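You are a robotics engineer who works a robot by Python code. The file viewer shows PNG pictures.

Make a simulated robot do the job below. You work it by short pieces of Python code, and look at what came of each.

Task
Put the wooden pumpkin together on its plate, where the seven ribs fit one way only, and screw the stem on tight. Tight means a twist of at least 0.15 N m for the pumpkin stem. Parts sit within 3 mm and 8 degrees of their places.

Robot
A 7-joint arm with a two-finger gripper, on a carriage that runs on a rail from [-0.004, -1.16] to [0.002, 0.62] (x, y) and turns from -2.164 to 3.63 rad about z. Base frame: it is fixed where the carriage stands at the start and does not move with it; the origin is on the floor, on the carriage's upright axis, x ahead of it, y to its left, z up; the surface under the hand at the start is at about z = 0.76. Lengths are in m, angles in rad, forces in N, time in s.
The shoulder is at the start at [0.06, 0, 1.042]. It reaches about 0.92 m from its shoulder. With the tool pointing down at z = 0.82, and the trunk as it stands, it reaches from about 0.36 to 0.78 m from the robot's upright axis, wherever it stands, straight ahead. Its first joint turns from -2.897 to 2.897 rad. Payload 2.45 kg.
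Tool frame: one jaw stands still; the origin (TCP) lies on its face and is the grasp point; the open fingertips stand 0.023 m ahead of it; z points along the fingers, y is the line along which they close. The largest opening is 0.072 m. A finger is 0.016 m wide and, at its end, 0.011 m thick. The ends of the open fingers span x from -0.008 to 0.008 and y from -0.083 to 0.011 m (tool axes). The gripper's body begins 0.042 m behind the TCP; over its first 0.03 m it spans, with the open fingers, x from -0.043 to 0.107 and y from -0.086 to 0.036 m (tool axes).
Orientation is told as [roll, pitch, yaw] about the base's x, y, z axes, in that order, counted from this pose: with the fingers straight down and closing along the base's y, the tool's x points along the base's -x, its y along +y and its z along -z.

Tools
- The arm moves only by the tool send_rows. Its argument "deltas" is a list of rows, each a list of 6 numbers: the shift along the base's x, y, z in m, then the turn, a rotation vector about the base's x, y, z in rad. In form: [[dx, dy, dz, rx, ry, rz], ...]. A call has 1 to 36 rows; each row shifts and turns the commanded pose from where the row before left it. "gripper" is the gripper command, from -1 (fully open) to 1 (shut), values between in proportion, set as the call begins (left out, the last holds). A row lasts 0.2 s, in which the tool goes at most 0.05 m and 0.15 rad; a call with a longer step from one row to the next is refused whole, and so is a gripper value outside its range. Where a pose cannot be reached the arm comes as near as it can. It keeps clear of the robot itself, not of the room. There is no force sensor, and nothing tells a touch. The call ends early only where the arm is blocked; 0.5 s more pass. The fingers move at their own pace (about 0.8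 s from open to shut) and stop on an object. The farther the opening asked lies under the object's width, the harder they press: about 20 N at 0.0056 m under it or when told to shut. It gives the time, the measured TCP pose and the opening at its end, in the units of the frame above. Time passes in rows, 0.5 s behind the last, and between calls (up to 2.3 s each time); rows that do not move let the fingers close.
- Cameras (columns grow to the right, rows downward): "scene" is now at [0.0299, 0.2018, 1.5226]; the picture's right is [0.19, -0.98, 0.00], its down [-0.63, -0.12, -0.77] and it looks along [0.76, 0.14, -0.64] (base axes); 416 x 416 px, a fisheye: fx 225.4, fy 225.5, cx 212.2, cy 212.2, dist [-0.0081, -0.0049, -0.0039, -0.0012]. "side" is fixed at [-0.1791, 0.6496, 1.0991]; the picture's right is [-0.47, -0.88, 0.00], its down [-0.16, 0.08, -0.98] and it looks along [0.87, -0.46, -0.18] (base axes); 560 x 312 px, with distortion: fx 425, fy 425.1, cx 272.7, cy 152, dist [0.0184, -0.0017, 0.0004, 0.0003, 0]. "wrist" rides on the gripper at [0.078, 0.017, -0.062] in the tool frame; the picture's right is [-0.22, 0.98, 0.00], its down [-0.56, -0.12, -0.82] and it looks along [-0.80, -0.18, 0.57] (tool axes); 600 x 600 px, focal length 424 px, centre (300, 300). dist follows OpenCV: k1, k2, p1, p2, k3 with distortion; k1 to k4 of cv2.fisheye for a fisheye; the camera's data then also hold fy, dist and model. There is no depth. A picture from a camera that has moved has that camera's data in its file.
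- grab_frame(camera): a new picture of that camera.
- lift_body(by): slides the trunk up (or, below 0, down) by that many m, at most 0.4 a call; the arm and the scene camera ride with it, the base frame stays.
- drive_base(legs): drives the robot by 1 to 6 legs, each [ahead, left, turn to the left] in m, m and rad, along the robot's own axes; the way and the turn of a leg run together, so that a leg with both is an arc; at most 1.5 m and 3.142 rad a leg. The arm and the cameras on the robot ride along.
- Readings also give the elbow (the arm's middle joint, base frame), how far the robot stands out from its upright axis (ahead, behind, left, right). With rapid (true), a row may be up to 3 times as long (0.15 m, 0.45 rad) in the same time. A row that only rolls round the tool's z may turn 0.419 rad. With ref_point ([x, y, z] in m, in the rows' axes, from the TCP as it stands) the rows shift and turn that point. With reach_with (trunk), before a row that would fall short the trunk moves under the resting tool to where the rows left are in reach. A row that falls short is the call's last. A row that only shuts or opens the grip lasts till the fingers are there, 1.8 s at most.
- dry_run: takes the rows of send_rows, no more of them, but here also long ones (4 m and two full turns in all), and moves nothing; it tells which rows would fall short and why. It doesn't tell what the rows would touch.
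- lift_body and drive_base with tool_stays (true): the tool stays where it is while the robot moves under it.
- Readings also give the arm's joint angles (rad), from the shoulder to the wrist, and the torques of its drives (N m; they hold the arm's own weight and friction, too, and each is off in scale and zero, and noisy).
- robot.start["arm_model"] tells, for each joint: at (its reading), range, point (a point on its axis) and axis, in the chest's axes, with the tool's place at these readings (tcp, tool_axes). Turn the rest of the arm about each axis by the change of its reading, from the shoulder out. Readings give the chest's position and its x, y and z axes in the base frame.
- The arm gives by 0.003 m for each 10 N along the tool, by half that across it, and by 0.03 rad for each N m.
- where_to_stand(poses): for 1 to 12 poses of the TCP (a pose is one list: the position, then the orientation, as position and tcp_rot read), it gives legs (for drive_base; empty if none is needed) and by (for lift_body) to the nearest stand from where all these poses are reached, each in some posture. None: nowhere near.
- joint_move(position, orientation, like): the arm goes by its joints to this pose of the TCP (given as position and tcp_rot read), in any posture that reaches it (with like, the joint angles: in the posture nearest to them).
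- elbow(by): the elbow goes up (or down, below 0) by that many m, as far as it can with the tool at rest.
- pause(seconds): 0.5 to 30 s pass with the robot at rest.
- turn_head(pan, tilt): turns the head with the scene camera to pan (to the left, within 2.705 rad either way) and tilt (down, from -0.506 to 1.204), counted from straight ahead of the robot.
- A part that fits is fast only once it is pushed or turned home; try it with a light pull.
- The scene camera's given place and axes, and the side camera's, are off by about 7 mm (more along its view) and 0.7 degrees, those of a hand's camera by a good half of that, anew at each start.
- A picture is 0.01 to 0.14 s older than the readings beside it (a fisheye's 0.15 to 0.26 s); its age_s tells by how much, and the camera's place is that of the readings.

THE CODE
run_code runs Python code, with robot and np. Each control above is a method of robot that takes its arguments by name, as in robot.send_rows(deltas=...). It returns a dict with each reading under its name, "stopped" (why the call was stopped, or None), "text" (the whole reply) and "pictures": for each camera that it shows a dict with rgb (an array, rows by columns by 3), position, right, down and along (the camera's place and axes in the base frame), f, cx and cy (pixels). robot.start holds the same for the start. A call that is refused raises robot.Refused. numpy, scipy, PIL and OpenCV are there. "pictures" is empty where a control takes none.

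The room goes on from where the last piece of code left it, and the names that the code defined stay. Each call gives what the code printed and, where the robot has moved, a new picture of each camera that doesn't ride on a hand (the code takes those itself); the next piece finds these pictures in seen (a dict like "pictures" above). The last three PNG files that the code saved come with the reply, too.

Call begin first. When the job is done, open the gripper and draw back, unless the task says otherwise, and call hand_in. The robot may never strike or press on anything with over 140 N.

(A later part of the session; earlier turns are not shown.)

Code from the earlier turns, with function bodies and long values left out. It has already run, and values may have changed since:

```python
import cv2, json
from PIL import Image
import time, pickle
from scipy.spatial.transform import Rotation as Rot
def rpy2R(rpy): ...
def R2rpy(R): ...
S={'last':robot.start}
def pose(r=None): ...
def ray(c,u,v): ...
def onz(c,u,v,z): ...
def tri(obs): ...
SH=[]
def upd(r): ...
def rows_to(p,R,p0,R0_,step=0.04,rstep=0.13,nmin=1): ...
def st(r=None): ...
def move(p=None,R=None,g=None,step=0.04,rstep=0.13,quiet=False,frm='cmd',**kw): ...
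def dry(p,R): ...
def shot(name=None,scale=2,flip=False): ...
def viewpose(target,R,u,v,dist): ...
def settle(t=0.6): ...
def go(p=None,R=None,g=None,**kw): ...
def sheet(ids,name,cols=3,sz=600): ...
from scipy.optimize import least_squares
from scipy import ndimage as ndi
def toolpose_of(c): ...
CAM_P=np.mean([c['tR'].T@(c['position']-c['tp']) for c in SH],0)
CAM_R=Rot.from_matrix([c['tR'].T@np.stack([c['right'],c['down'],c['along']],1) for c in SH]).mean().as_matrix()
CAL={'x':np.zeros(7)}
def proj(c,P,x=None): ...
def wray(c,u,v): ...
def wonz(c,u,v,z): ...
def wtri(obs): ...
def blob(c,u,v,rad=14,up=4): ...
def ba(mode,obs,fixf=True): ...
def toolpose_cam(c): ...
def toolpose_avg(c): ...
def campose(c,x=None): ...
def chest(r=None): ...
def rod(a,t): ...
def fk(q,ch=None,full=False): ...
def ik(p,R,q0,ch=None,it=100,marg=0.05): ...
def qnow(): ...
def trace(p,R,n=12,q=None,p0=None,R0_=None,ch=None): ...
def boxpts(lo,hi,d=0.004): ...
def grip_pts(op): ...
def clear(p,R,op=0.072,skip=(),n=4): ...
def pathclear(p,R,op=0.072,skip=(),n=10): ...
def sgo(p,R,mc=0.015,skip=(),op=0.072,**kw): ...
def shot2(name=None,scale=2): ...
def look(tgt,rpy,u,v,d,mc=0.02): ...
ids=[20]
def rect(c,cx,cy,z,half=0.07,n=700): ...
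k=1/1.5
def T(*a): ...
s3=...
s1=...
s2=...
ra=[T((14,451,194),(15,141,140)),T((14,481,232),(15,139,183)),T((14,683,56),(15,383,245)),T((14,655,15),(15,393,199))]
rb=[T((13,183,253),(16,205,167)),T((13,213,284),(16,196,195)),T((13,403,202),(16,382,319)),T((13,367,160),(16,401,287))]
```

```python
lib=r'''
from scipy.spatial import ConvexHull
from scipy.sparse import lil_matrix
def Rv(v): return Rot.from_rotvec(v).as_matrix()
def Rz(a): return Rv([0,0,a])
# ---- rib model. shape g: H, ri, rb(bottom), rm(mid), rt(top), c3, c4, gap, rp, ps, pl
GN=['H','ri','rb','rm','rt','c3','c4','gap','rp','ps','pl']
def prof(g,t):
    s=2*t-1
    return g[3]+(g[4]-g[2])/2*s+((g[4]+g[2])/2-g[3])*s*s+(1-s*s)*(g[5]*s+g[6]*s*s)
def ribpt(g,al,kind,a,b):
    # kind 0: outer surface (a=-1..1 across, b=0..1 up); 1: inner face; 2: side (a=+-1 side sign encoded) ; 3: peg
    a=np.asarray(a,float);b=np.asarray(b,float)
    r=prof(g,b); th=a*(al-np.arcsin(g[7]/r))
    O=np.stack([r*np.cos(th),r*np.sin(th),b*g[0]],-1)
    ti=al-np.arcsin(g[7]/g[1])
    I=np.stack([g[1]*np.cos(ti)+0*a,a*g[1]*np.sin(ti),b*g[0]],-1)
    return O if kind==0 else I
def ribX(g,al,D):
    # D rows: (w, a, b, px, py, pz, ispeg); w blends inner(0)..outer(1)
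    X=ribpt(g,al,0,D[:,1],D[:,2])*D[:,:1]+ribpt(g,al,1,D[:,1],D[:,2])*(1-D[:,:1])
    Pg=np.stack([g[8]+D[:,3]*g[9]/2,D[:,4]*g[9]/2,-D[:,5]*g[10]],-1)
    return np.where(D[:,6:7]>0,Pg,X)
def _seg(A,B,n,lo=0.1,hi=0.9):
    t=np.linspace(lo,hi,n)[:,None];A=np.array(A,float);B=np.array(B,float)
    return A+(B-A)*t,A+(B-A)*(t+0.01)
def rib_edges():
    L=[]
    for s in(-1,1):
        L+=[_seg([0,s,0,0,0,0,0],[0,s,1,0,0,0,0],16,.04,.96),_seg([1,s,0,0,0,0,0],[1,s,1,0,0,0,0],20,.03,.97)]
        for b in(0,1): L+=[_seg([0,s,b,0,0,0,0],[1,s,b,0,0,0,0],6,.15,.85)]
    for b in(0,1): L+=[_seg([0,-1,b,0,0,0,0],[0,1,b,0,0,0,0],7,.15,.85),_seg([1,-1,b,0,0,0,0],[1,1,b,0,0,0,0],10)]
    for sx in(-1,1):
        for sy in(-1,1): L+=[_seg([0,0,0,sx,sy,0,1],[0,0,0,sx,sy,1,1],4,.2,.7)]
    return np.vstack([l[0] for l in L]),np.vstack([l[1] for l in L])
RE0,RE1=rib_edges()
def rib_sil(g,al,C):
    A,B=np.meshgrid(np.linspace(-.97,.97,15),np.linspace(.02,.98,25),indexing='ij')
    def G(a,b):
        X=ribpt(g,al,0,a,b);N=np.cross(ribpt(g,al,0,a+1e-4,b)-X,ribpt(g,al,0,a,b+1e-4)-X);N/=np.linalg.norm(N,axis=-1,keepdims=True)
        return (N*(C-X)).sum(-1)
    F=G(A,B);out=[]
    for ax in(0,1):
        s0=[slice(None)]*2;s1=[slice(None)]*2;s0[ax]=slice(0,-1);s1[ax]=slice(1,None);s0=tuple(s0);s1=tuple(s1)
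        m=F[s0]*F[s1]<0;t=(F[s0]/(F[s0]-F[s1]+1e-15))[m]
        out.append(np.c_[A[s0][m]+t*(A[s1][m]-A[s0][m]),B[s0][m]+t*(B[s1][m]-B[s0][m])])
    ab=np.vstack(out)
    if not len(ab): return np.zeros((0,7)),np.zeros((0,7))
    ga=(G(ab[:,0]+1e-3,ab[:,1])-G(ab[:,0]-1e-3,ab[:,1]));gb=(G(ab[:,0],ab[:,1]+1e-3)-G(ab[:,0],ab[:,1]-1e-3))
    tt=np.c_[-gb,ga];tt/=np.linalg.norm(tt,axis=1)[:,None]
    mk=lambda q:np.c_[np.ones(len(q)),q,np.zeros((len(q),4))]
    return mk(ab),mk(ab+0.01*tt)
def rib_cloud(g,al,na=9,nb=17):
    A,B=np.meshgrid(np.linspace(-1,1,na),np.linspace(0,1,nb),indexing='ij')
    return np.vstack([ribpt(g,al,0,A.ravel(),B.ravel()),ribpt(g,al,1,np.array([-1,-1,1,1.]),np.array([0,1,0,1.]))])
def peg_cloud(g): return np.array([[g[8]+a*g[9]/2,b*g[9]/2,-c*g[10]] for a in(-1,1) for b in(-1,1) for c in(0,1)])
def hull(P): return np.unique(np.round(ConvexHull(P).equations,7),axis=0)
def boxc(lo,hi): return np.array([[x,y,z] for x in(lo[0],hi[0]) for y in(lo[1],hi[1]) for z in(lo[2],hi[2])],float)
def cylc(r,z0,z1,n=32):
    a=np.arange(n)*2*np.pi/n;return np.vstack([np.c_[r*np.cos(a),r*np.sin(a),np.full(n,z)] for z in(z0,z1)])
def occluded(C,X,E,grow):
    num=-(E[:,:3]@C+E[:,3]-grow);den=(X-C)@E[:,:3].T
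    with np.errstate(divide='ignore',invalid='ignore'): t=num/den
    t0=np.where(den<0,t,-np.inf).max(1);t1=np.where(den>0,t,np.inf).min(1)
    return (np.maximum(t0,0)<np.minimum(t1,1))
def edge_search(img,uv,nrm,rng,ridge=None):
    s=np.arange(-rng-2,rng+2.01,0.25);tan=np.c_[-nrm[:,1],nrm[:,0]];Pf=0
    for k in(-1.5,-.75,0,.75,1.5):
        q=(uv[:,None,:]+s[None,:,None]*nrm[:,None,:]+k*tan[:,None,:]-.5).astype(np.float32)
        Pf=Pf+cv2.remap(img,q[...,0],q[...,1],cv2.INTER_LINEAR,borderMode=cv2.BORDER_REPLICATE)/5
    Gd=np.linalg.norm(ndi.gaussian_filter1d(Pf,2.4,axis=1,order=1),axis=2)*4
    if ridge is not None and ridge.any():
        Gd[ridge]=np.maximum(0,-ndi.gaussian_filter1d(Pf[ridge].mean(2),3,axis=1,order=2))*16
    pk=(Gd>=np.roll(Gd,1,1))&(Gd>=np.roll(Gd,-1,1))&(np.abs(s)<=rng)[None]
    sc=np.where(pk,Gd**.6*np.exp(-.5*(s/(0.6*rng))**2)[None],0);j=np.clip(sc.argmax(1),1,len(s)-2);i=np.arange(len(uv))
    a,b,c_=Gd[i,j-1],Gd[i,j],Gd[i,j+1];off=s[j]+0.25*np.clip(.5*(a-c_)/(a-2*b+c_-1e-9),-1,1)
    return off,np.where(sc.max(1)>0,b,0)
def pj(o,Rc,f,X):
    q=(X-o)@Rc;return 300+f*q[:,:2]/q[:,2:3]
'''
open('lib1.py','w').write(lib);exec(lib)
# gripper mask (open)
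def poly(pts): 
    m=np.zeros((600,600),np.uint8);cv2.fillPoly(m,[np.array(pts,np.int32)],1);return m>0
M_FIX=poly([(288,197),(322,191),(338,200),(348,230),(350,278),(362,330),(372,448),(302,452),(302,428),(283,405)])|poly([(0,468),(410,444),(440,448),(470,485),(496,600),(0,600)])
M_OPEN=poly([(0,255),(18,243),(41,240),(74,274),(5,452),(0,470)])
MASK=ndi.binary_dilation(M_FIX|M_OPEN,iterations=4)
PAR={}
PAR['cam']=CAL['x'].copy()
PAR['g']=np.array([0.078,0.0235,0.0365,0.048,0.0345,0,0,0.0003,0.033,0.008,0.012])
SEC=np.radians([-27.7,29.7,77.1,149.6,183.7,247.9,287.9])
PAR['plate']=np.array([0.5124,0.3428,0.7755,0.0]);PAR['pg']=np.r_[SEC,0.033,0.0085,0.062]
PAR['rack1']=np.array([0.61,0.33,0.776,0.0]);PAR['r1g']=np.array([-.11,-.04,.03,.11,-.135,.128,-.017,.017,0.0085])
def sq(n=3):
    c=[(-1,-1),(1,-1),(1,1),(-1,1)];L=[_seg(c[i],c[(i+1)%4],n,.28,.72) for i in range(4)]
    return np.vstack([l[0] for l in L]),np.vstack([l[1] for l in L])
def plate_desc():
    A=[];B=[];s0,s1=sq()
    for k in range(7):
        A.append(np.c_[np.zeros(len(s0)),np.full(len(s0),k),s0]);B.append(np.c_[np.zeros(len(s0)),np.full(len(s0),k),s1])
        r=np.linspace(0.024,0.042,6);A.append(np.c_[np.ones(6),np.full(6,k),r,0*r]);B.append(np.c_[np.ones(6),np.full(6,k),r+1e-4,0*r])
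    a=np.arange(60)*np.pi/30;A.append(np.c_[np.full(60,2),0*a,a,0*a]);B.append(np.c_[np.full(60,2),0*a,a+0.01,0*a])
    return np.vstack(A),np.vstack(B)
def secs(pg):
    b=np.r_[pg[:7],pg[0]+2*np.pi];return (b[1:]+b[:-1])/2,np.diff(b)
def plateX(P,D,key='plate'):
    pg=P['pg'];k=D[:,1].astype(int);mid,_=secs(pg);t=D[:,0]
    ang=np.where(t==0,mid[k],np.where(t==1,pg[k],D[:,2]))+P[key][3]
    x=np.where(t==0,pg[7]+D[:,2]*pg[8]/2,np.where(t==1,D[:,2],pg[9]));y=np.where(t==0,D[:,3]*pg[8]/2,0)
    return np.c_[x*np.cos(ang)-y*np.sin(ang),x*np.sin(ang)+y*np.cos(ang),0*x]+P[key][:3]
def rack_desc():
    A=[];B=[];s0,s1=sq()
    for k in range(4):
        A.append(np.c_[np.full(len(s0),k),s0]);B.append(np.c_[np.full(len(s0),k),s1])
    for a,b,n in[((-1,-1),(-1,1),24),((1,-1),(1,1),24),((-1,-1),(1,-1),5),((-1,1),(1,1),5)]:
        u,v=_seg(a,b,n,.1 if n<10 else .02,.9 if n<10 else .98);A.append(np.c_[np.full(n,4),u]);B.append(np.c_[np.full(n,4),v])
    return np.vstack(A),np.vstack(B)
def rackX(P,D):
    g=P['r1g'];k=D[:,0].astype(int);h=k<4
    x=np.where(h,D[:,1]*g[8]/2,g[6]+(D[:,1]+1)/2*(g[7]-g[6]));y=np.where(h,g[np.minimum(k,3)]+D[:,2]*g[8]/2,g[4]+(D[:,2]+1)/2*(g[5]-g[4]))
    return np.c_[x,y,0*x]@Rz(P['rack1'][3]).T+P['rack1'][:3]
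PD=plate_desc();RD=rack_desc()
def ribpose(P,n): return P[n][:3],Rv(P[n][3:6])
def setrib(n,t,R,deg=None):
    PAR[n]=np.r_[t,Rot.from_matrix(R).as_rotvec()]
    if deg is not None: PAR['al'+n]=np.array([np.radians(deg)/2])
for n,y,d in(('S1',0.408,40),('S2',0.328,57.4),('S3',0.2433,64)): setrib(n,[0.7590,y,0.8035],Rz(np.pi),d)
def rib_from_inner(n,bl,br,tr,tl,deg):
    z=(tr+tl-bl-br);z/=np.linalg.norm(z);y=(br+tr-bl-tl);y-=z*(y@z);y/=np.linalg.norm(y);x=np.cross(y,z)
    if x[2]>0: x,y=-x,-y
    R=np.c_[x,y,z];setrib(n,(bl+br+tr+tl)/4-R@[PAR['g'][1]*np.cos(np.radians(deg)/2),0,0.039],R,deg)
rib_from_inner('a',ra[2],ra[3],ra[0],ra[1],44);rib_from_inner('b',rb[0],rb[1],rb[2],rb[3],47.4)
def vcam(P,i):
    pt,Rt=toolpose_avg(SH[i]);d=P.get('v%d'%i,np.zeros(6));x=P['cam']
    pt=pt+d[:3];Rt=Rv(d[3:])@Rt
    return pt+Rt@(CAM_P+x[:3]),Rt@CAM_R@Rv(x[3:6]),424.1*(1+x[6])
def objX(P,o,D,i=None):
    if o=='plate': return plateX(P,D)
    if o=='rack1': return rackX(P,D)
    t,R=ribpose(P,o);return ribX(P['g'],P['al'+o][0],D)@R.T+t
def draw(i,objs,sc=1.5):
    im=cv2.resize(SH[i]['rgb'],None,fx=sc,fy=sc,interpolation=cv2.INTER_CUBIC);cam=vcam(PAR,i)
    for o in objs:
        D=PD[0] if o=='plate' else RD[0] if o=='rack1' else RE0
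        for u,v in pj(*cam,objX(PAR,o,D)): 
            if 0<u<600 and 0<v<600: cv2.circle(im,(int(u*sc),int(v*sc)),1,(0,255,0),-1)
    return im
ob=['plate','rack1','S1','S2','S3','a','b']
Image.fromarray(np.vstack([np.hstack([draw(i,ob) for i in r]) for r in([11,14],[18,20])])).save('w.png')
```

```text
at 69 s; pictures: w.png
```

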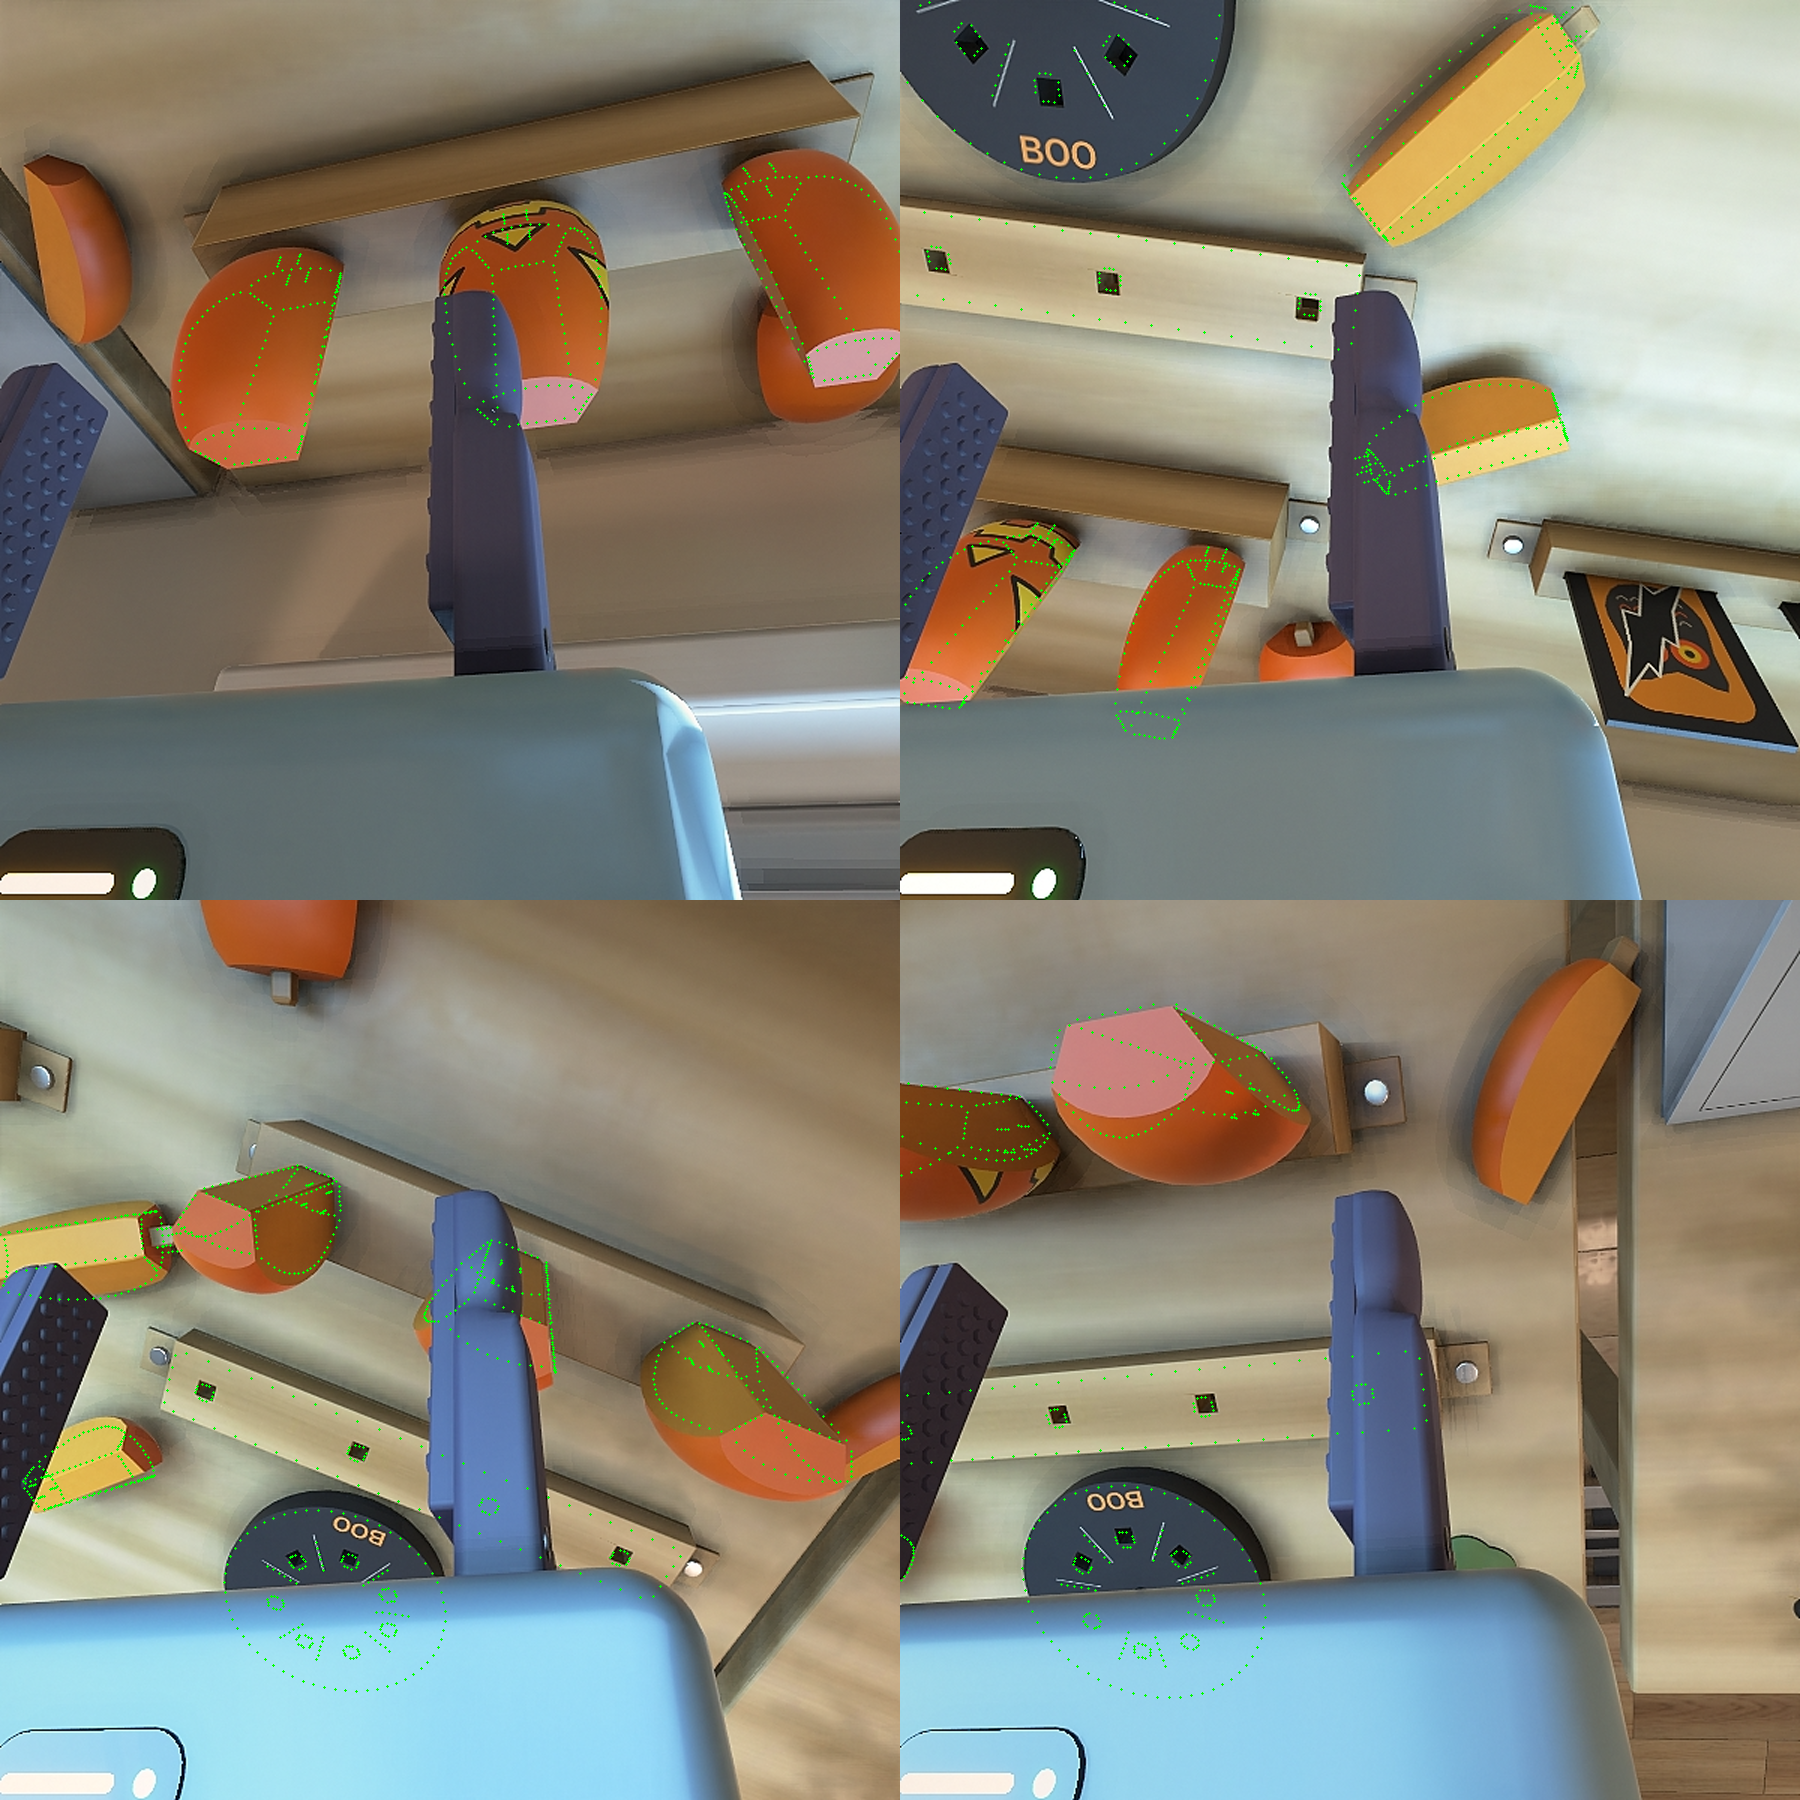

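```python
lib=r'''
RIBS=['S1','S2','S3','a','b','c','d']
def ribhulls(P,n):
    t,R=ribpose(P,n)
    return [hull(rib_cloud(P['g'],P['al'+n][0])@R.T+t),hull(peg_cloud(P['g'])@R.T+t)]
def statichulls(P):
    g=P['r1g']
    return {'rod':[hull(cylc(0.0045,0,0.096,12)+P['plate'][:3])],'plate':[hull(cylc(P['pg'][9],-0.016,0)+P['plate'][:3])],
     'rack1':[hull(boxc([g[6],g[4],-.016],[g[7],g[5],0])@Rz(P['rack1'][3]).T+P['rack1'][:3])],
     'rack2':[hull(boxc([0.709,0.216,0.76],[0.744,0.434,0.8025]))]}
def getimg(i):
    c=SH[i]
    if 'img' not in c: c['img']=np.sqrt(c['rgb'].astype(np.float32)+8)*20
    return c['img']
def measure(i,objs,rng,HU,P=None,thr=2.0):
    P=P or PAR;cam=vcam(P,i);out=[];img=getimg(i);mask=SH[i].get('mask',MASK)
    for o in objs:
        if o=='plate': D0,D1=PD
        elif o=='rack1': D0,D1=RD
        else:
            t,R=ribpose(P,o);s0,s1=rib_sil(P['g'],P['al'+o][0],R.T@(cam[0]-t));D0,D1=np.vstack([RE0,s0]),np.vstack([RE1,s1])
        X=objX(P,o,D0);X1=objX(P,o,D1);uv=pj(*cam,X);tn=pj(*cam,X1)-uv;L=np.linalg.norm(tn,axis=1)+1e-12
        ok=(((X-cam[0])@cam[1][:,2])>0.02)&(uv>5).all(1)&(uv<595).all(1)
        ok&=L/np.linalg.norm(X1-X,axis=1)*np.linalg.norm(X-cam[0],axis=1)/424>0.25
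        ii=np.clip(uv.astype(int),0,599);ok&=~mask[ii[:,1],ii[:,0]]
        if not ok.any(): continue
        for k,hs in HU.items():
            for j,E in enumerate(hs):
                own=(k==o) or (k=='rack2' and o in RIBS) or (k in('plate','rack1') and o in RIBS)
                ok[ok]&=~occluded(cam[0],X[ok],E,-0.00015 if own else 0.0008)
        if ok.sum()<3: continue
        D=D0[ok];uv=uv[ok];tn=tn[ok]/L[ok,None];nr=np.c_[-tn[:,1],tn[:,0]]
        off,sg=edge_search(img,uv,nr,rng,(D[:,0]==1) if o=='plate' else None)
        k=sg>thr
        if k.sum()>=3: out.append(dict(i=i,o=o,D=D[k],uv=(uv+nr*off[:,None])[k],n=nr[k],w=np.minimum(1,sg[k]/8)))
    return out
def mres(P,m,cam=None): return ((pj(*(cam or vcam(P,m['i'])),objX(P,m['o'],m['D']))-m['uv'])*m['n']).sum(1)
def deps(m):
    o=m['o'];return ['cam','v%d'%m['i']]+({'plate':['plate','pg'],'rack1':['rack1','r1g']}.get(o) or [o,'al'+o,'g'])
def solve(M,free,prior,c=1.0,iters=3,sig=0.7,extra=None):
    idx={};n=0
    for k in free: idx[k]=n;n+=len(PAR[k])
    for _ in range(iters):
        Hs=np.zeros((n,n));gs=np.zeros(n);cc={}
        for m in M:
            i=m['i']
            if i not in cc:
                cc[i]={'0':vcam(PAR,i)}
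                for k in('cam','v%d'%i):
                    if k in idx:
                        for j in range(len(PAR[k])):
                            Q=dict(PAR);Q[k]=PAR[k].copy();Q[k][j]+=1e-6;cc[i][k,j]=vcam(Q,i)
            cam=cc[i]['0'];X=objX(PAR,m['o'],m['D'])
            f=lambda cam,X:((pj(*cam,X)-m['uv'])*m['n']).sum(1)
            r=f(cam,X);J=[];cols=[]
            for k in deps(m):
                if k not in idx: continue
                for j in range(len(PAR[k])):
                    if (k,j) in cc[i]: r1=f(cc[i][k,j],X)
                    else:
                        Q=dict(PAR);Q[k]=PAR[k].copy();Q[k][j]+=1e-6;r1=f(cam,objX(Q,m['o'],m['D']))
                    J.append((r1-r)/1e-6);cols.append(idx[k]+j)
            if not cols: continue
            J=np.array(J).T;W=m['w']/(1+(r/c)**2)**2/sig**2
            Hs[np.ix_(cols,cols)]+=J.T@(J*W[:,None]);gs[cols]+=J.T@(W*r)
        for k in free:
            mu,sd_=prior[k];sd_=np.broadcast_to(sd_,PAR[k].shape);sl=np.arange(idx[k],idx[k]+len(PAR[k]))
            Hs[sl,sl]+=1/sd_**2;gs[sl]+=(PAR[k]-(PAR[k] if mu is None else mu))/sd_**2
        for keys,fn in (extra or []):
            r=fn(PAR);J=[];cols=[]
            for k in keys:
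                if k not in idx: continue
                for j in range(len(PAR[k])):
                    Q=dict(PAR);Q[k]=PAR[k].copy();Q[k][j]+=1e-6;J.append((fn(Q)-r)/1e-6);cols.append(idx[k]+j)
            if cols:
                J=np.array(J).T;Hs[np.ix_(cols,cols)]+=J.T@J;gs[cols]+=J.T@r
        dx=-np.linalg.solve(Hs,gs)
        for k in free: PAR[k]=PAR[k]+dx[idx[k]:idx[k]+len(PAR[k])]
    Cv=np.sqrt(np.diag(np.linalg.inv(Hs)))
    return {k:Cv[idx[k]:idx[k]+len(PAR[k])] for k in free}
def allhulls(ribs=None):
    HU=statichulls(PAR)
    for n in (RIBS if ribs is None else ribs):
        if n in PAR: HU[n]=ribhulls(PAR,n)
    return HU
def drawM(i,M,sc=1.5,crop=None):
    im=cv2.resize(SH[i]['rgb'],None,fx=sc,fy=sc,interpolation=cv2.INTER_CUBIC);cam=vcam(PAR,i)
    for m in M:
        if m['i']!=i: continue
        r=mres(PAR,m)
        for (u,v),e in zip(pj(*cam,objX(PAR,m['o'],m['D'])),r): cv2.circle(im,(int(round((u*sc-.5)*4)),int(round((v*sc-.5)*4))),5,(0,255,0) if abs(e)<1 else (255,0,255),-1,cv2.LINE_AA,2)
    return im if crop is None else im[int(crop[1]*sc):int(crop[3]*sc),int(crop[0]*sc):int(crop[2]*sc)]
def pnp(n,pts,init):
    def f(x):
        r=[]
        for i,D,u,v in pts:
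            X=ribX(PAR['g'],PAR['al'+n][0],np.array([list(D)+[0,0,0,0]],float))@Rv(x[3:]).T+x[:3];r+=list(pj(*vcam(PAR,i),X)[0]-[u,v])
        return r
    s=least_squares(f,init,x_scale=[.01]*3+[.2]*3);PAR[n]=s.x;print(n,'pnp rms',np.sqrt(np.mean(s.fun**2)));return s.cost
'''
open('lib2.py','w').write(lib);exec(lib)
def tryp(n,pts,t0):
    best=None
    for sg in(1,-1):
        pp=[(i,(D[0],D[1]*sg,D[2]),u/1.5,v/1.5) for i,D,u,v in pts]
        for rv in Rot.random(6,random_state=1).as_rotvec():
            import io,contextlib
            with contextlib.redirect_stdout(io.StringIO()): c_=pnp(n,pp,np.r_[t0,rv])
            if best is None or c_<best[0]: best=(c_,PAR[n].copy(),sg)
    PAR[n]=best[1];print(n,best,Rv(best[1][3:]))
PAR['alc']=np.array([np.radians(72.5)/2]);PAR['ald']=np.array([np.radians(34)/2])
tryp('d',[(20,(0,1,1),627,303),(20,(1,1,1),604,289),(20,(0,1,0),741,92),(20,(1,1,0),711,62),(12,(0,1,1),219,141),(12,(1,1,1),238,156),(12,(0,-1,1),241,132),(12,(1,-1,1),279,135),(19,(0,1,1),725,369),(19,(0,1,0),842,183)],[0.72,0.13,0.77])
tryp('c',[(21,(1,1,0),243,136),(21,(1,-1,0),359,149),(18,(1,1,0),228,66),(18,(1,-1,0),343,79),(13,(1,-1,0),151,480),(13,(1,1,0),226,456),(13,(1,1,1),283,570),(10,(1,-1,0),586,335),(10,(1,1,0),679,304),(10,(0,1,0),651,293)],[0.8,0.46,0.75])
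tryp('a',[(14,(0,1,1),451,194),(14,(0,-1,1),481,232),(14,(0,-1,0),673,50),(14,(0,1,0),652,15),(14,(1,-1,0),686,86),(14,(1,-1,1),496,246),(15,(0,1,1),141,140),(15,(0,-1,1),139,183),(15,(0,-1,0),383,245),(15,(0,1,0),393,203),(15,(1,1,0),398,178),(15,(1,1,1),159,112),(15,(1,-1,0),380,262)],[0.52,0.5,0.8])
ob=['plate','rack1','a','b','c','d']
Image.fromarray(np.vstack([np.hstack([draw(i,ob) for i in r]) for r in([13,15],[18,20])])).save('w.png')
```

```text
d (np.float64(54.76024635674563), array([ 0.7347,  0.0932,  0.7553,  3.4085,  2.7068, -1.5846]), -1) [[ 0.5047  0.1235 -0.8544]
 [ 0.8055  0.2886  0.5175]
 [ 0.3105 -0.9494  0.0461]]
c (np.float64(71.99440551838107), array([ 0.7957,  0.4495,  0.743 , -2.0996, -0.2784, -2.0482]), -1) [[ 0.025   0.2683  0.963 ]
 [-0.0015 -0.9633  0.2684]
 [ 0.9997 -0.0081 -0.0237]]
a (np.float64(104.68102019446489), array([ 0.509 ,  0.5103,  0.8053,  0.6909,  1.2801, -0.4222]), -1) [[ 0.2525  0.6421  0.7238]
 [ 0.0856  0.7303 -0.6778]
 [-0.9638  0.2331  0.1295]]
at 69 s; pictures: w.png
```

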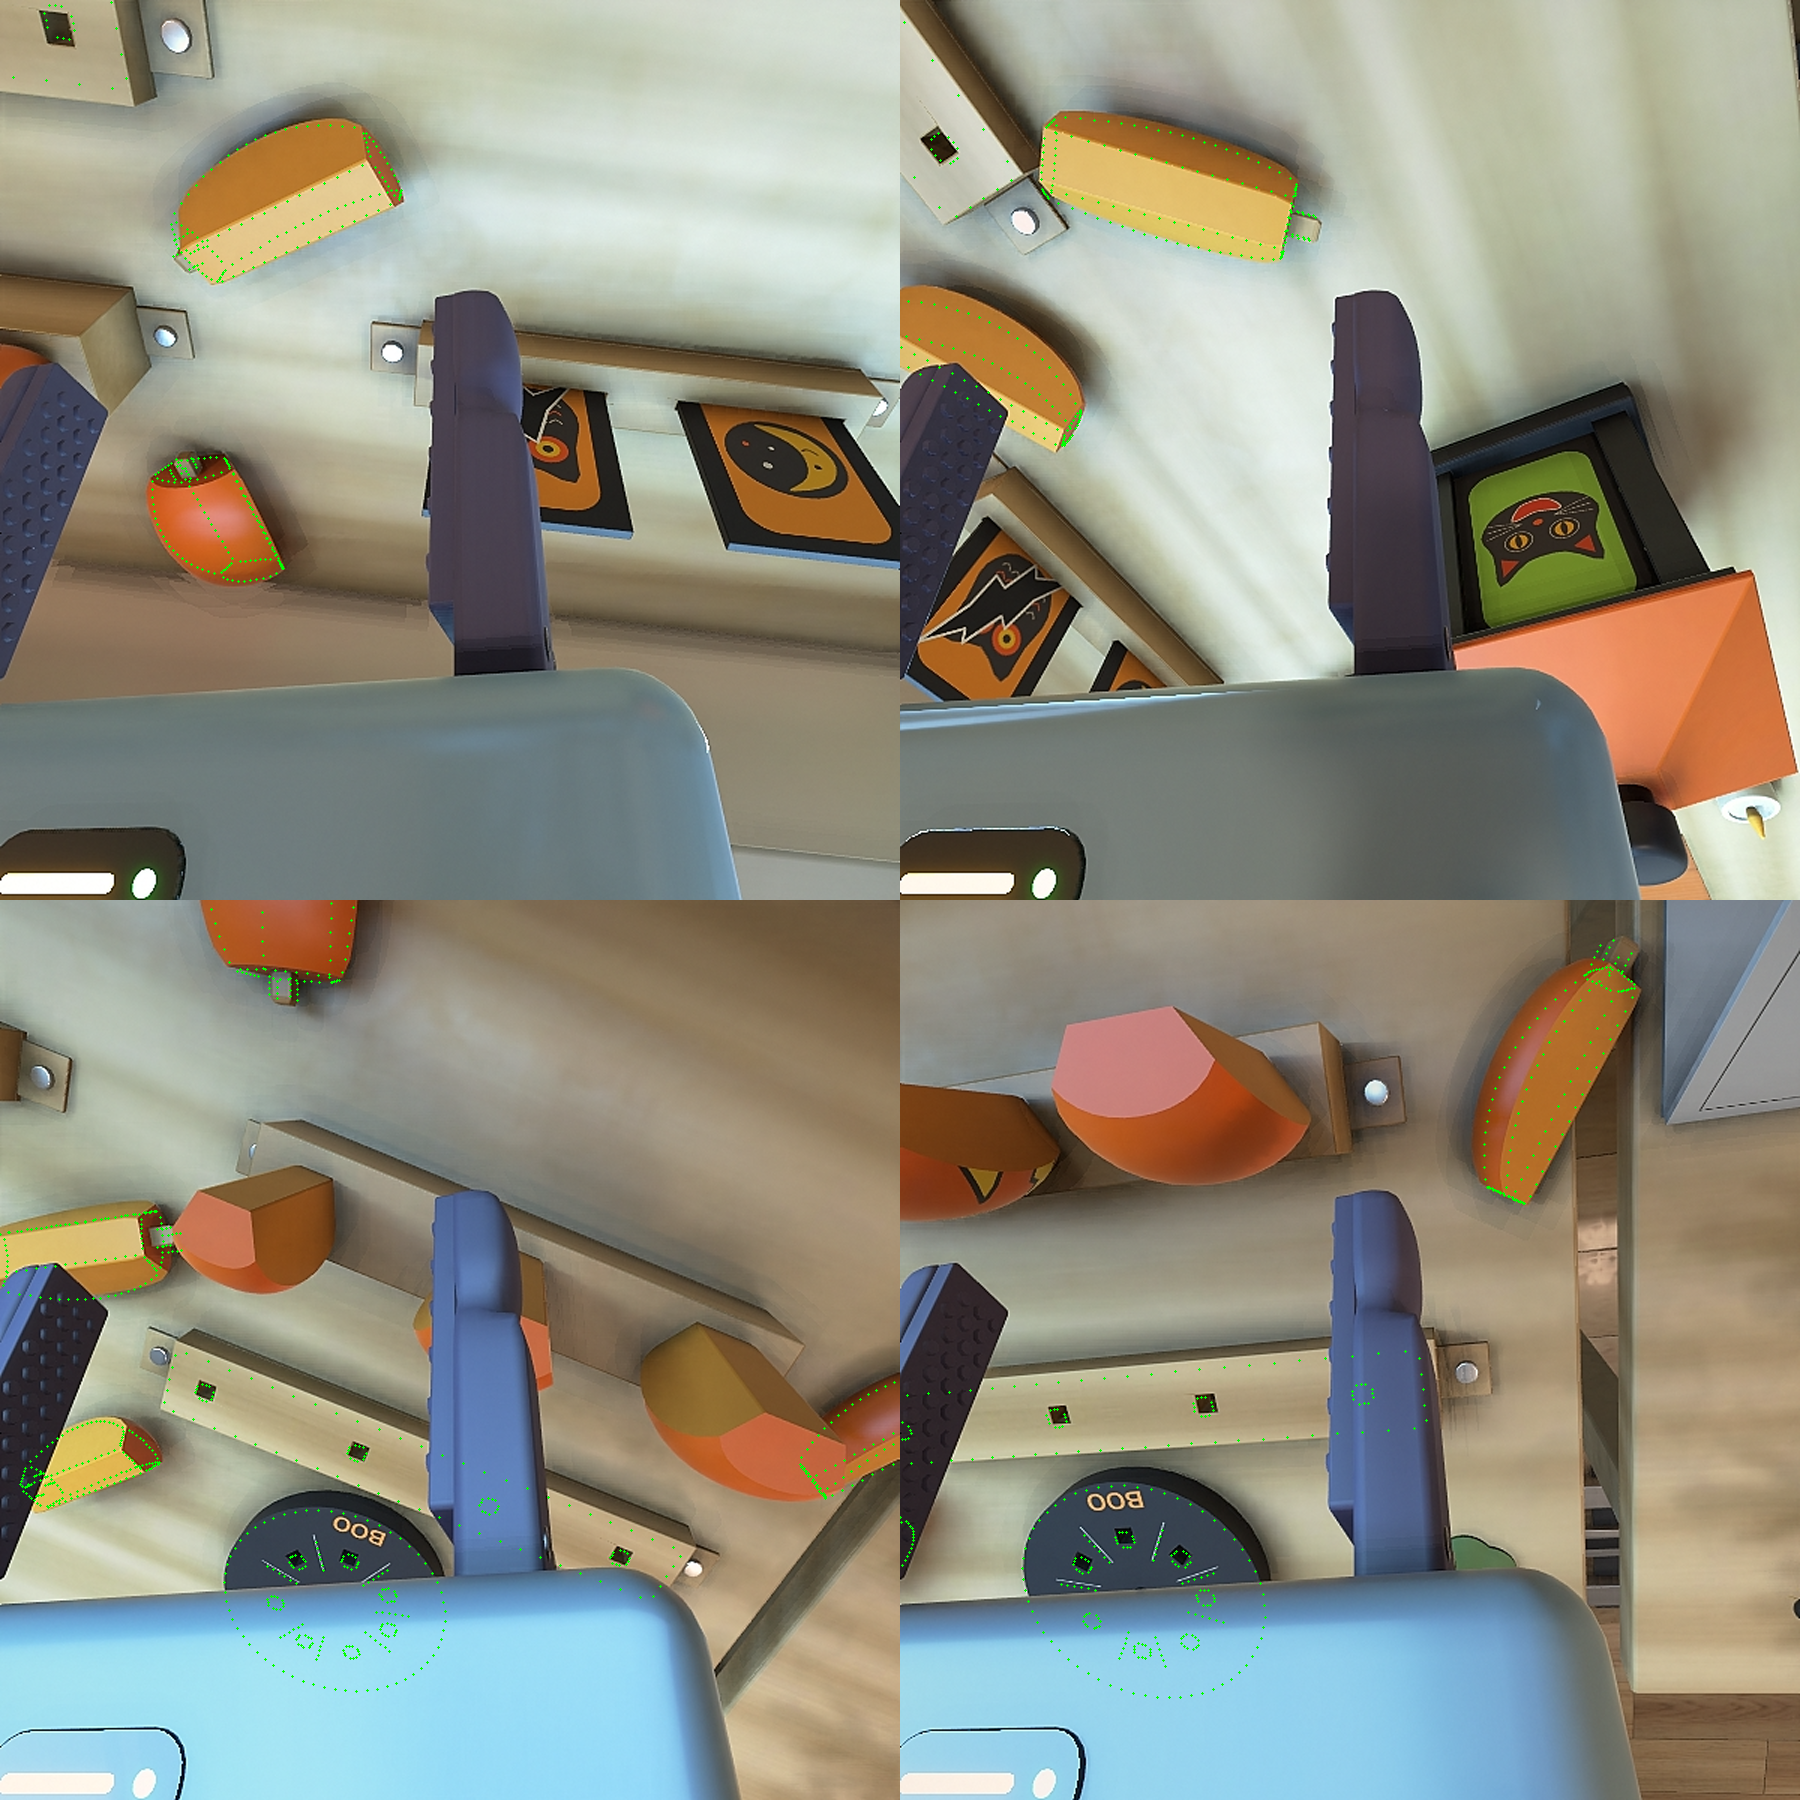

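```python
VIEWS=[0,2]+list(range(3,24))
for i in VIEWS: PAR['v%d'%i]=np.zeros(6)
PAR['r1g'][6:8]=[-.018,.018];PAR['r1g'][4:6]=[-.134,.129]
PRI={'cam':(np.zeros(7),np.r_[[0.004]*3,[0.007]*3,1e-5]),'g':(PAR['g'].copy(),np.r_[[0.003]*7,0.0005,0.002,0.001,1e-5]),
 'plate':(None,[0.01,0.01,0.01,1e-6]),'pg':(None,np.r_[[0.1]*7,.003,.003,.003]),'rack1':(None,[0.01,1e-6,0.01,0.05]),'r1g':(None,0.003)}
VS=np.r_[[0.0007]*3,[0.0012]*3]
for i in VIEWS: PRI['v%d'%i]=(np.zeros(6),VS)
for n in RIBS: PRI[n]=(None,np.r_[[0.005]*3,[0.1]*3]);PRI['al'+n]=(None,0.03)
t0=time.time()
for it,(rng,c_) in enumerate([(7,6),(6,4),(5,3),(4,2),(3,1.5),(2.5,1.2),(2,1)]):
    HU=allhulls();M=[]
    for i in VIEWS: M+=measure(i,(['plate'] if i>2 else [])+['rack1']+RIBS,rng,HU)
    sdv=solve(M,list(PRI),PRI,c=c_,iters=2)
    r=np.concatenate([mres(PAR,m) for m in M]);print(it,len(r),np.median(np.abs(r)),np.mean(np.abs(r)<1),round(time.time()-t0,1))
print('cam',PAR['cam'][:3]*1000,np.degrees(PAR['cam'][3:6]),sdv['cam']*1000)
print(dict(zip(GN,np.round(PAR['g']*1000,2))))
print('plate',PAR['plate'],np.degrees(secs(PAR['pg'])[0]),np.degrees(secs(PAR['pg'])[1]),PAR['pg'][7:]);print(PAR['rack1'],PAR['r1g'])
for n in RIBS: print(n,np.round(np.degrees(PAR['al'+n])*2,1),PAR[n][:3],'x',Rv(PAR[n][3:])[:,0],'z',Rv(PAR[n][3:])[:,2])
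for i in VIEWS: print(i,np.round(PAR['v%d'%i][:3]*1000,1),np.round(np.degrees(PAR['v%d'%i][3:]),2))
Image.fromarray(np.vstack([np.hstack([drawM(i,M) for i in r]) for r in([13,15],[18,20])])).save('w.png')
```

```text
0 7955 0.34441804330330206 0.7793840351979887 4.0
1 8370 0.2508742828976665 0.8428912783751493 8.0
2 8374 0.20669785367235477 0.8773584905660378 12.2
3 8349 0.18157529452415996 0.8989100491076776 15.4
4 8298 0.16903407069305804 0.9151602795854423 18.5
5 8240 0.1613253320772185 0.9222087378640776 21.9
6 8159 0.15348264408060774 0.9335702904767741 26.0
cam [0.4486 1.7103 2.7947] [ 0.1086 -0.0467 -0.0691] [0.328  0.1937 0.7243 0.4041 0.5757 0.7778 0.01  ]
{'H': np.float64(77.76), 'ri': np.float64(22.36), 'rb': np.float64(41.37), 'rm': np.float64(51.07), 'rt': np.float64(38.71), 'c3': np.float64(-0.95), 'c4': np.float64(1.56), 'gap': np.float64(0.44), 'rp': np.float64(32.32), 'ps': np.float64(7.86), 'pl': np.float64(12.0)}
plate [0.513  0.3435 0.7766 0.    ] [  0.8488  53.7132 113.7372 166.8816 215.8233 267.722  309.7967] [57.9192 47.8097 72.2383 34.0506 63.8327 39.9646 44.1849] [0.033  0.0084 0.062 ]
[ 0.6109  0.33    0.7775 -0.0026] [-0.1115 -0.0414  0.0287  0.1088 -0.1413  0.1286 -0.02    0.0199  0.0087]
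S1 [40.1] [0.7583 0.4088 0.8051] x [-1.     -0.0073  0.0024] z [ 0.0024 -0.0028  1.    ]
S2 [58.4] [0.7581 0.3282 0.8052] x [-1.      0.0026  0.0023] z [ 0.0023 -0.0003  1.    ]
S3 [64.7] [0.7578 0.243  0.805 ] x [-1.      0.0008  0.0034] z [0.0034 0.0019 1.    ]
a [44.2] [0.5102 0.5092 0.8115] x [ 0.1922  0.1171 -0.9743] z [ 0.7249 -0.6862  0.0605]
b [48.6] [0.6848 0.478  0.8113] x [-0.2233 -0.0613 -0.9728] z [-0.4921  0.8686  0.0582]
c [72.8] [0.7978 0.4495 0.742 ] x [-0.0109  0.003   0.9999] z [0.9665 0.2563 0.0097]
d [34.2] [0.7337 0.0919 0.7587] x [0.5071 0.8103 0.2936] z [-0.8491  0.5282  0.0087]
0 [-0.1 -0.2  0.4] [-0.05  0.06  0.04]
2 [0.2 0.4 0.1] [ 0.01  0.07 -0.01]
3 [-0.1 -0.6 -0.2] [ 0.   -0.02 -0.06]
4 [0.2 0.1 0.1] [-0.   -0.    0.07]
5 [0.8 0.  0. ] [-0.06 -0.01 -0.05]
6 [-0.2 -0.5  0.6] [-0.03 -0.01 -0.02]
7 [ 0.2  0.2 -0.2] [-0.02 -0.05 -0.05]
8 [ 0.5  0.3 -0.4] [0.02 0.01 0.01]
9 [ 0.1 -0.   0.2] [ 0.02 -0.05  0.02]
10 [0.1 0.1 0.1] [ 0.01 -0.04 -0.01]
11 [-0.7 -0.2 -0.2] [0.04 0.04 0.07]
12 [-0.   0.4  0.1] [-0.04 -0.    0.01]
13 [-0.2 -0.4 -0.4] [ 0.02 -0.04 -0.05]
14 [-0.6 -0.5 -0.5] [-0.01 -0.01 -0.02]
15 [0.2 0.6 0. ] [ 0.06 -0.05  0.03]
16 [-0.1  0.3 -0.2] [0.02 0.05 0.06]
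17 [ 0.4  0.8 -0.5] [ 0.05 -0.02 -0.  ]
18 [ 0.2 -0.5 -0.3] [ 0.01 -0.01 -0.05]
19 [-0.3 -0.8 -0.2] [ 0.   -0.02 -0.01]
20 [0.1 0.  0.1] [0.   0.04 0.02]
21 [-0.2  0.7  0.5] [ 0.04 -0.06 -0.02]
22 [-0.3 -0.6  0.3] [-0.01  0.02  0.01]
23 [-0.3  0.5  0.5] [0.01 0.02 0.  ]
at 69 s; pictures: w.png
```

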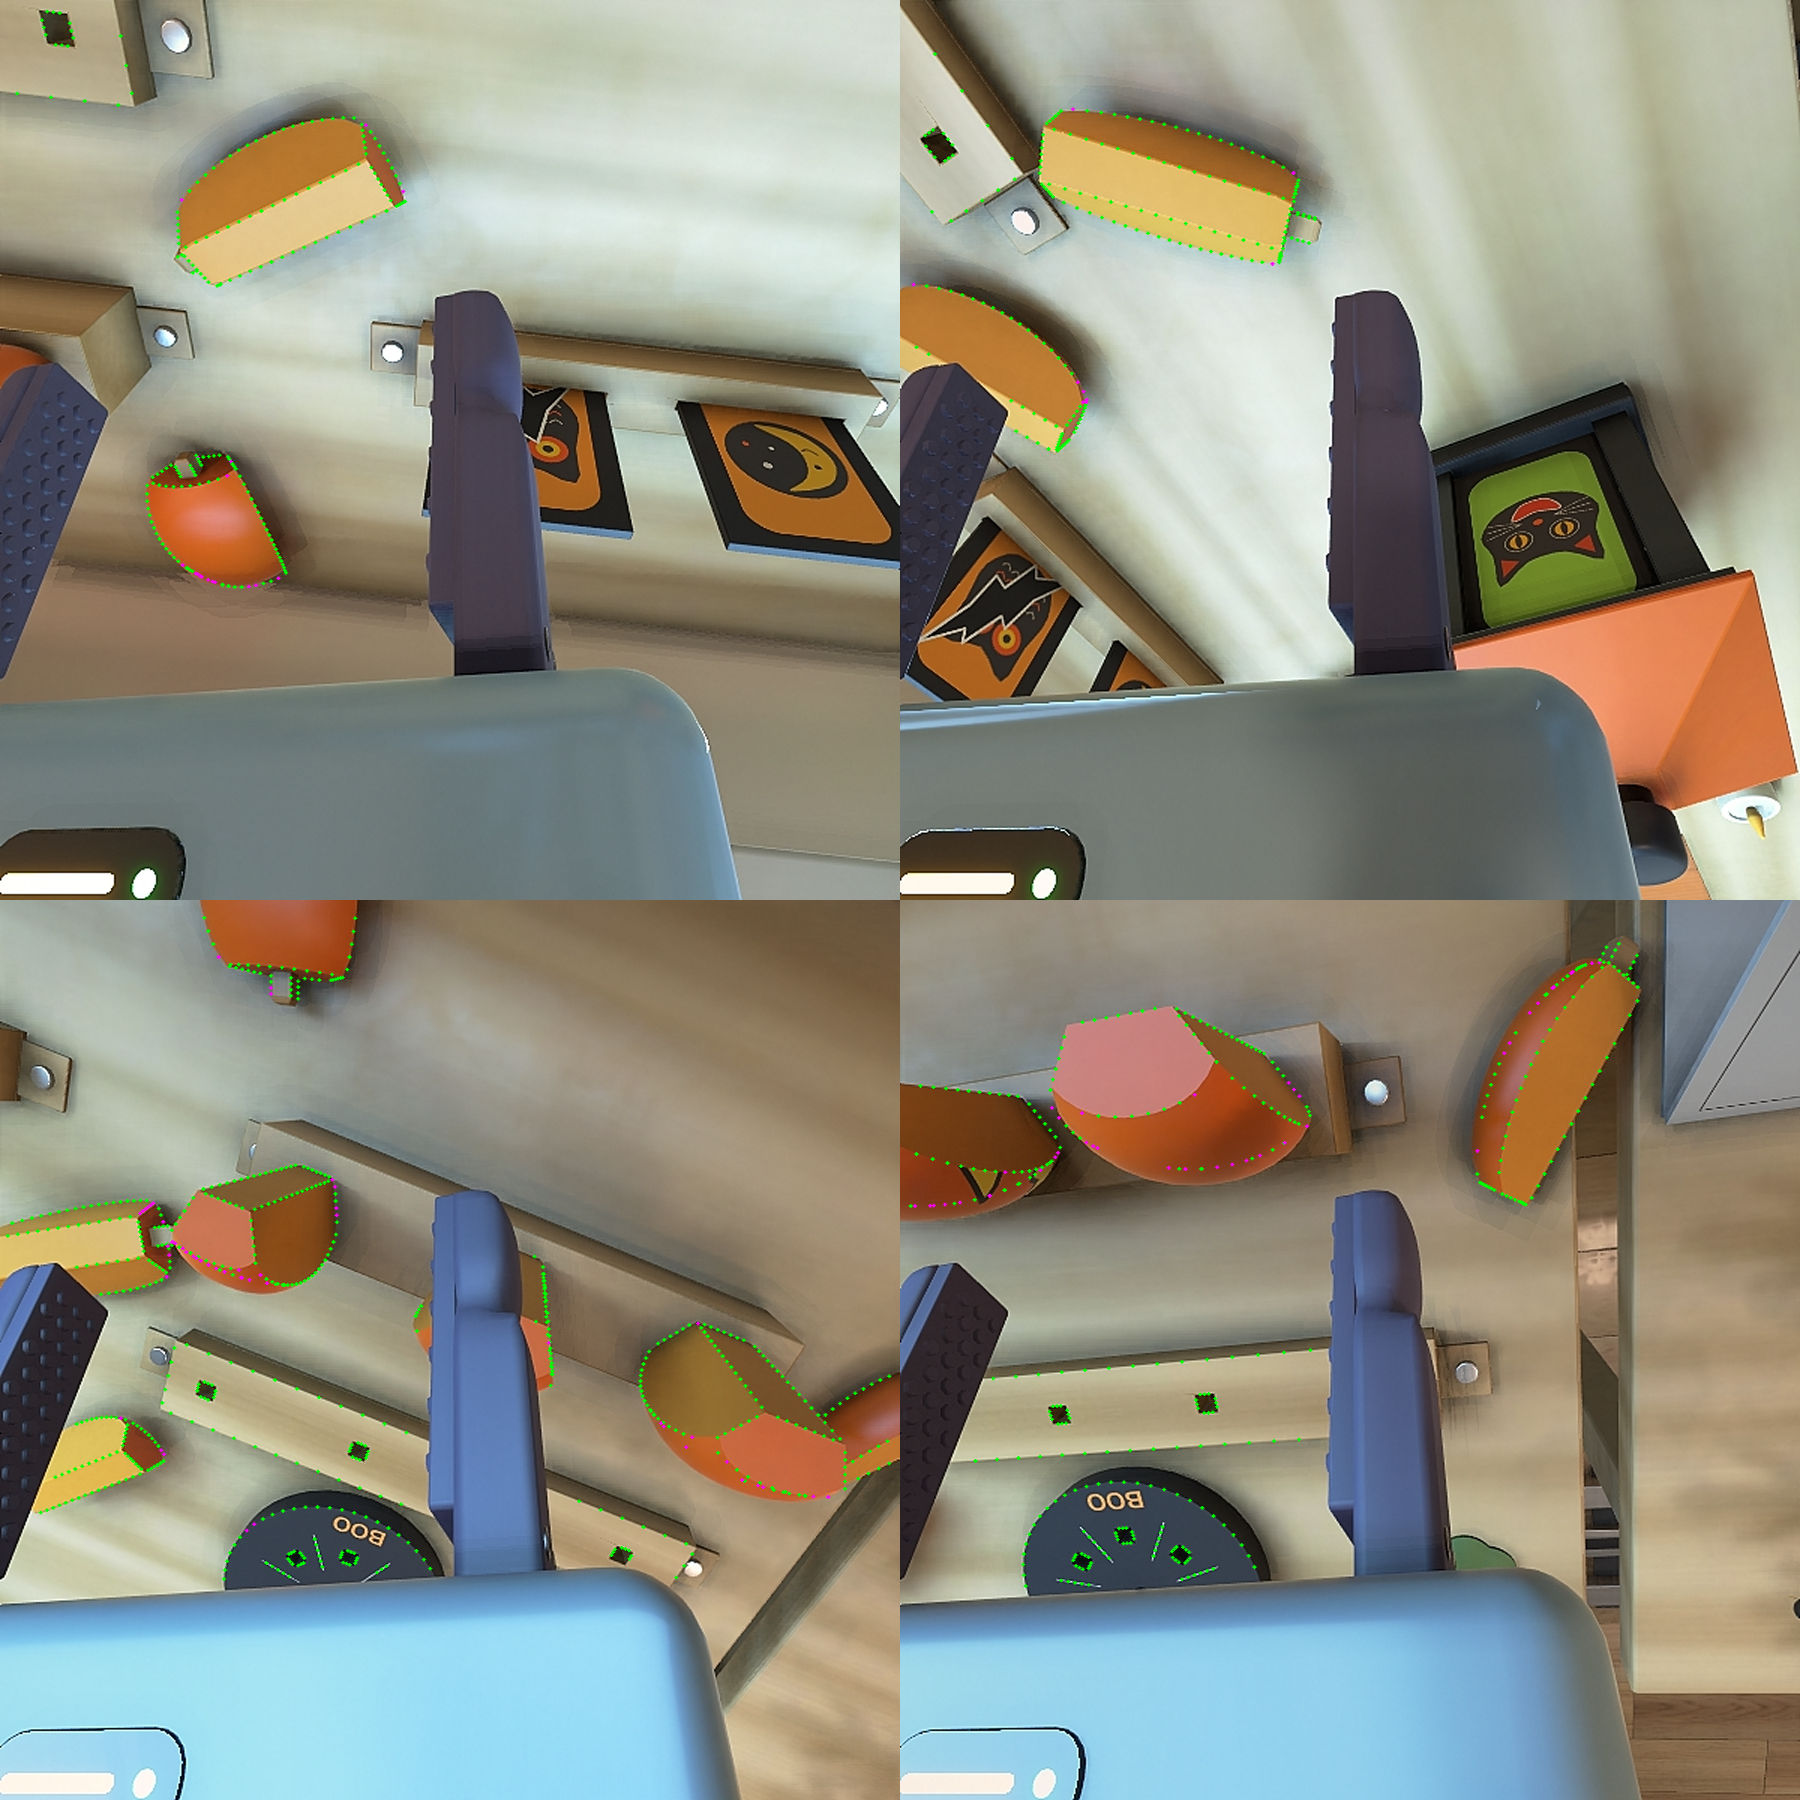

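```python
GN=GN[:11]+['k1','k2','k3']
PAR['g']=np.r_[PAR['g'][:11],0.002,0,0]
def ribpt(g,al,kind,a,b):
    a=np.asarray(a,float);b=np.asarray(b,float)
    if kind==0:
        r0=prof(g,b); th=a*(al-np.arcsin(g[7]/r0)); r=r0+(1-a*a)*(g[11]+g[12]*a*a+g[13]*(r0-0.05)/0.01)
        return np.stack([r*np.cos(th),r*np.sin(th),b*g[0]],-1)
    ti=al-np.arcsin(g[7]/g[1])
    return np.stack([g[1]*np.cos(ti)+0*a,a*g[1]*np.sin(ti),b*g[0]],-1)
WID=dict(S2=58,b=48,c=72,d=34,S3=64,S1=40,a=44);SECT=dict(S2=0,b=1,c=2,d=3,S3=4,S1=5,a=6)
for n in RIBS: PAR['al'+n]=np.array([np.radians(WID[n])/2]);PRI.pop('al'+n,None)
PRI['g']=(PAR['g'].copy(),np.r_[[0.003]*7,0.0005,0.002,0.001,1e-5,0.003,0.003,0.002])
for it,(rng,c_) in enumerate([(5,3),(4,2),(3,1.5),(2.5,1.2),(2,1),(2,.8)]):
    HU=allhulls();M=[]
    for i in VIEWS: M+=measure(i,(['plate'] if i>2 else [])+['rack1']+RIBS,rng,HU)
    sdv=solve(M,list(PRI),PRI,c=c_,iters=2)
    r=np.concatenate([mres(PAR,m) for m in M]);print(it,len(r),np.median(np.abs(r)),np.mean(np.abs(r)<1))
CAL['x']=PAR['cam'].copy()
print('cam',PAR['cam'][:3]*1000,np.degrees(PAR['cam'][3:6]))
print(dict(zip(GN,np.round(PAR['g']*1000,2).tolist())))
print('plate',PAR['plate'],np.degrees(secs(PAR['pg'])[0]),np.degrees(secs(PAR['pg'])[1]),PAR['pg'][7:]*1000);print(PAR['rack1'],PAR['r1g']*1000)
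for n in RIBS:
    t,R=ribpose(PAR,n);print(n,t,'x',R[:,0],'z',R[:,2],'lowest',(rib_cloud(PAR['g'],PAR['al'+n][0],15,31)@R.T+t)[:,2].min())
def crop(i,u,v,h,sz=600):
    return np.array(Image.fromarray(SH[i]['rgb']).crop((u-h,v-h,u+h,v+h)).resize((sz,sz),Image.BICUBIC))
Image.fromarray(np.vstack([np.hstack([crop(15,268,152,25),crop(21,201,103,25),crop(10,470,18,25)]),np.hstack([crop(22,135,180,35),crop(22,487,130,70),crop(5,228,285,35)])])).save('w.png')
```

```text
0 8515 0.18962851708304673 0.8966529653552554
1 8772 0.16298243311704153 0.9544003647970816
2 8786 0.15192827154947547 0.9676758479399044
3 8790 0.1446571784093947 0.9715585893060296
4 8795 0.1389004608505097 0.9729391699829448
5 8793 0.13368117821134984 0.9702035710224042
cam [0.4725 1.71   2.9071] [ 0.0886 -0.0435 -0.0621]
{'H': 77.9, 'ri': 23.07, 'rb': 41.14, 'rm': 51.55, 'rt': 36.51, 'c3': 0.49, 'c4': 5.85, 'gap': 0.61, 'rp': 33.13, 'ps': 7.86, 'pl': 12.0, 'k1': 4.63, 'k2': 1.66, 'k3': 1.05}
plate [0.513  0.3435 0.7765 0.    ] [  0.8422  53.7063 113.735  166.88   215.8174 267.7154 309.7929] [57.913  47.8153 72.242  34.048  63.8268 39.9693 44.1856] [33.032   8.4183 61.9677]
[ 0.6109  0.33    0.7775 -0.0029] [-111.4632  -41.3667   28.7108  108.769  -141.2294  128.6353  -19.9681   19.9075    8.7163]
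S1 [0.7589 0.4086 0.8048] x [-1.     -0.0038  0.004 ] z [ 0.004  -0.0023  1.    ] lowest 0.8049189303391107
S2 [0.7588 0.3282 0.8048] x [-1.      0.0026  0.0031] z [ 0.0031 -0.0003  1.    ] lowest 0.8048999058098234
S3 [0.7585 0.243  0.8048] x [-1.      0.0033  0.0036] z [0.0036 0.0009 1.    ] lowest 0.8048781916314474
a [0.5101 0.5093 0.8122] x [ 0.1902  0.1167 -0.9748] z [ 0.725  -0.6862  0.0593] lowest 0.7583324239243681
b [0.6849 0.478  0.8122] x [-0.2221 -0.0592 -0.9732] z [-0.4927  0.8682  0.0596] lowest 0.7582610019488584
c [0.7974 0.4496 0.7406] x [-0.0044 -0.0015  1.    ] z [0.9664 0.257  0.0047] lowest 0.7596454265405163
d [0.7336 0.0914 0.7589] x [0.5037 0.8117 0.2957] z [-0.8501  0.5266  0.0029] lowest 0.759550970808974
at 69 s; pictures: w.png
```

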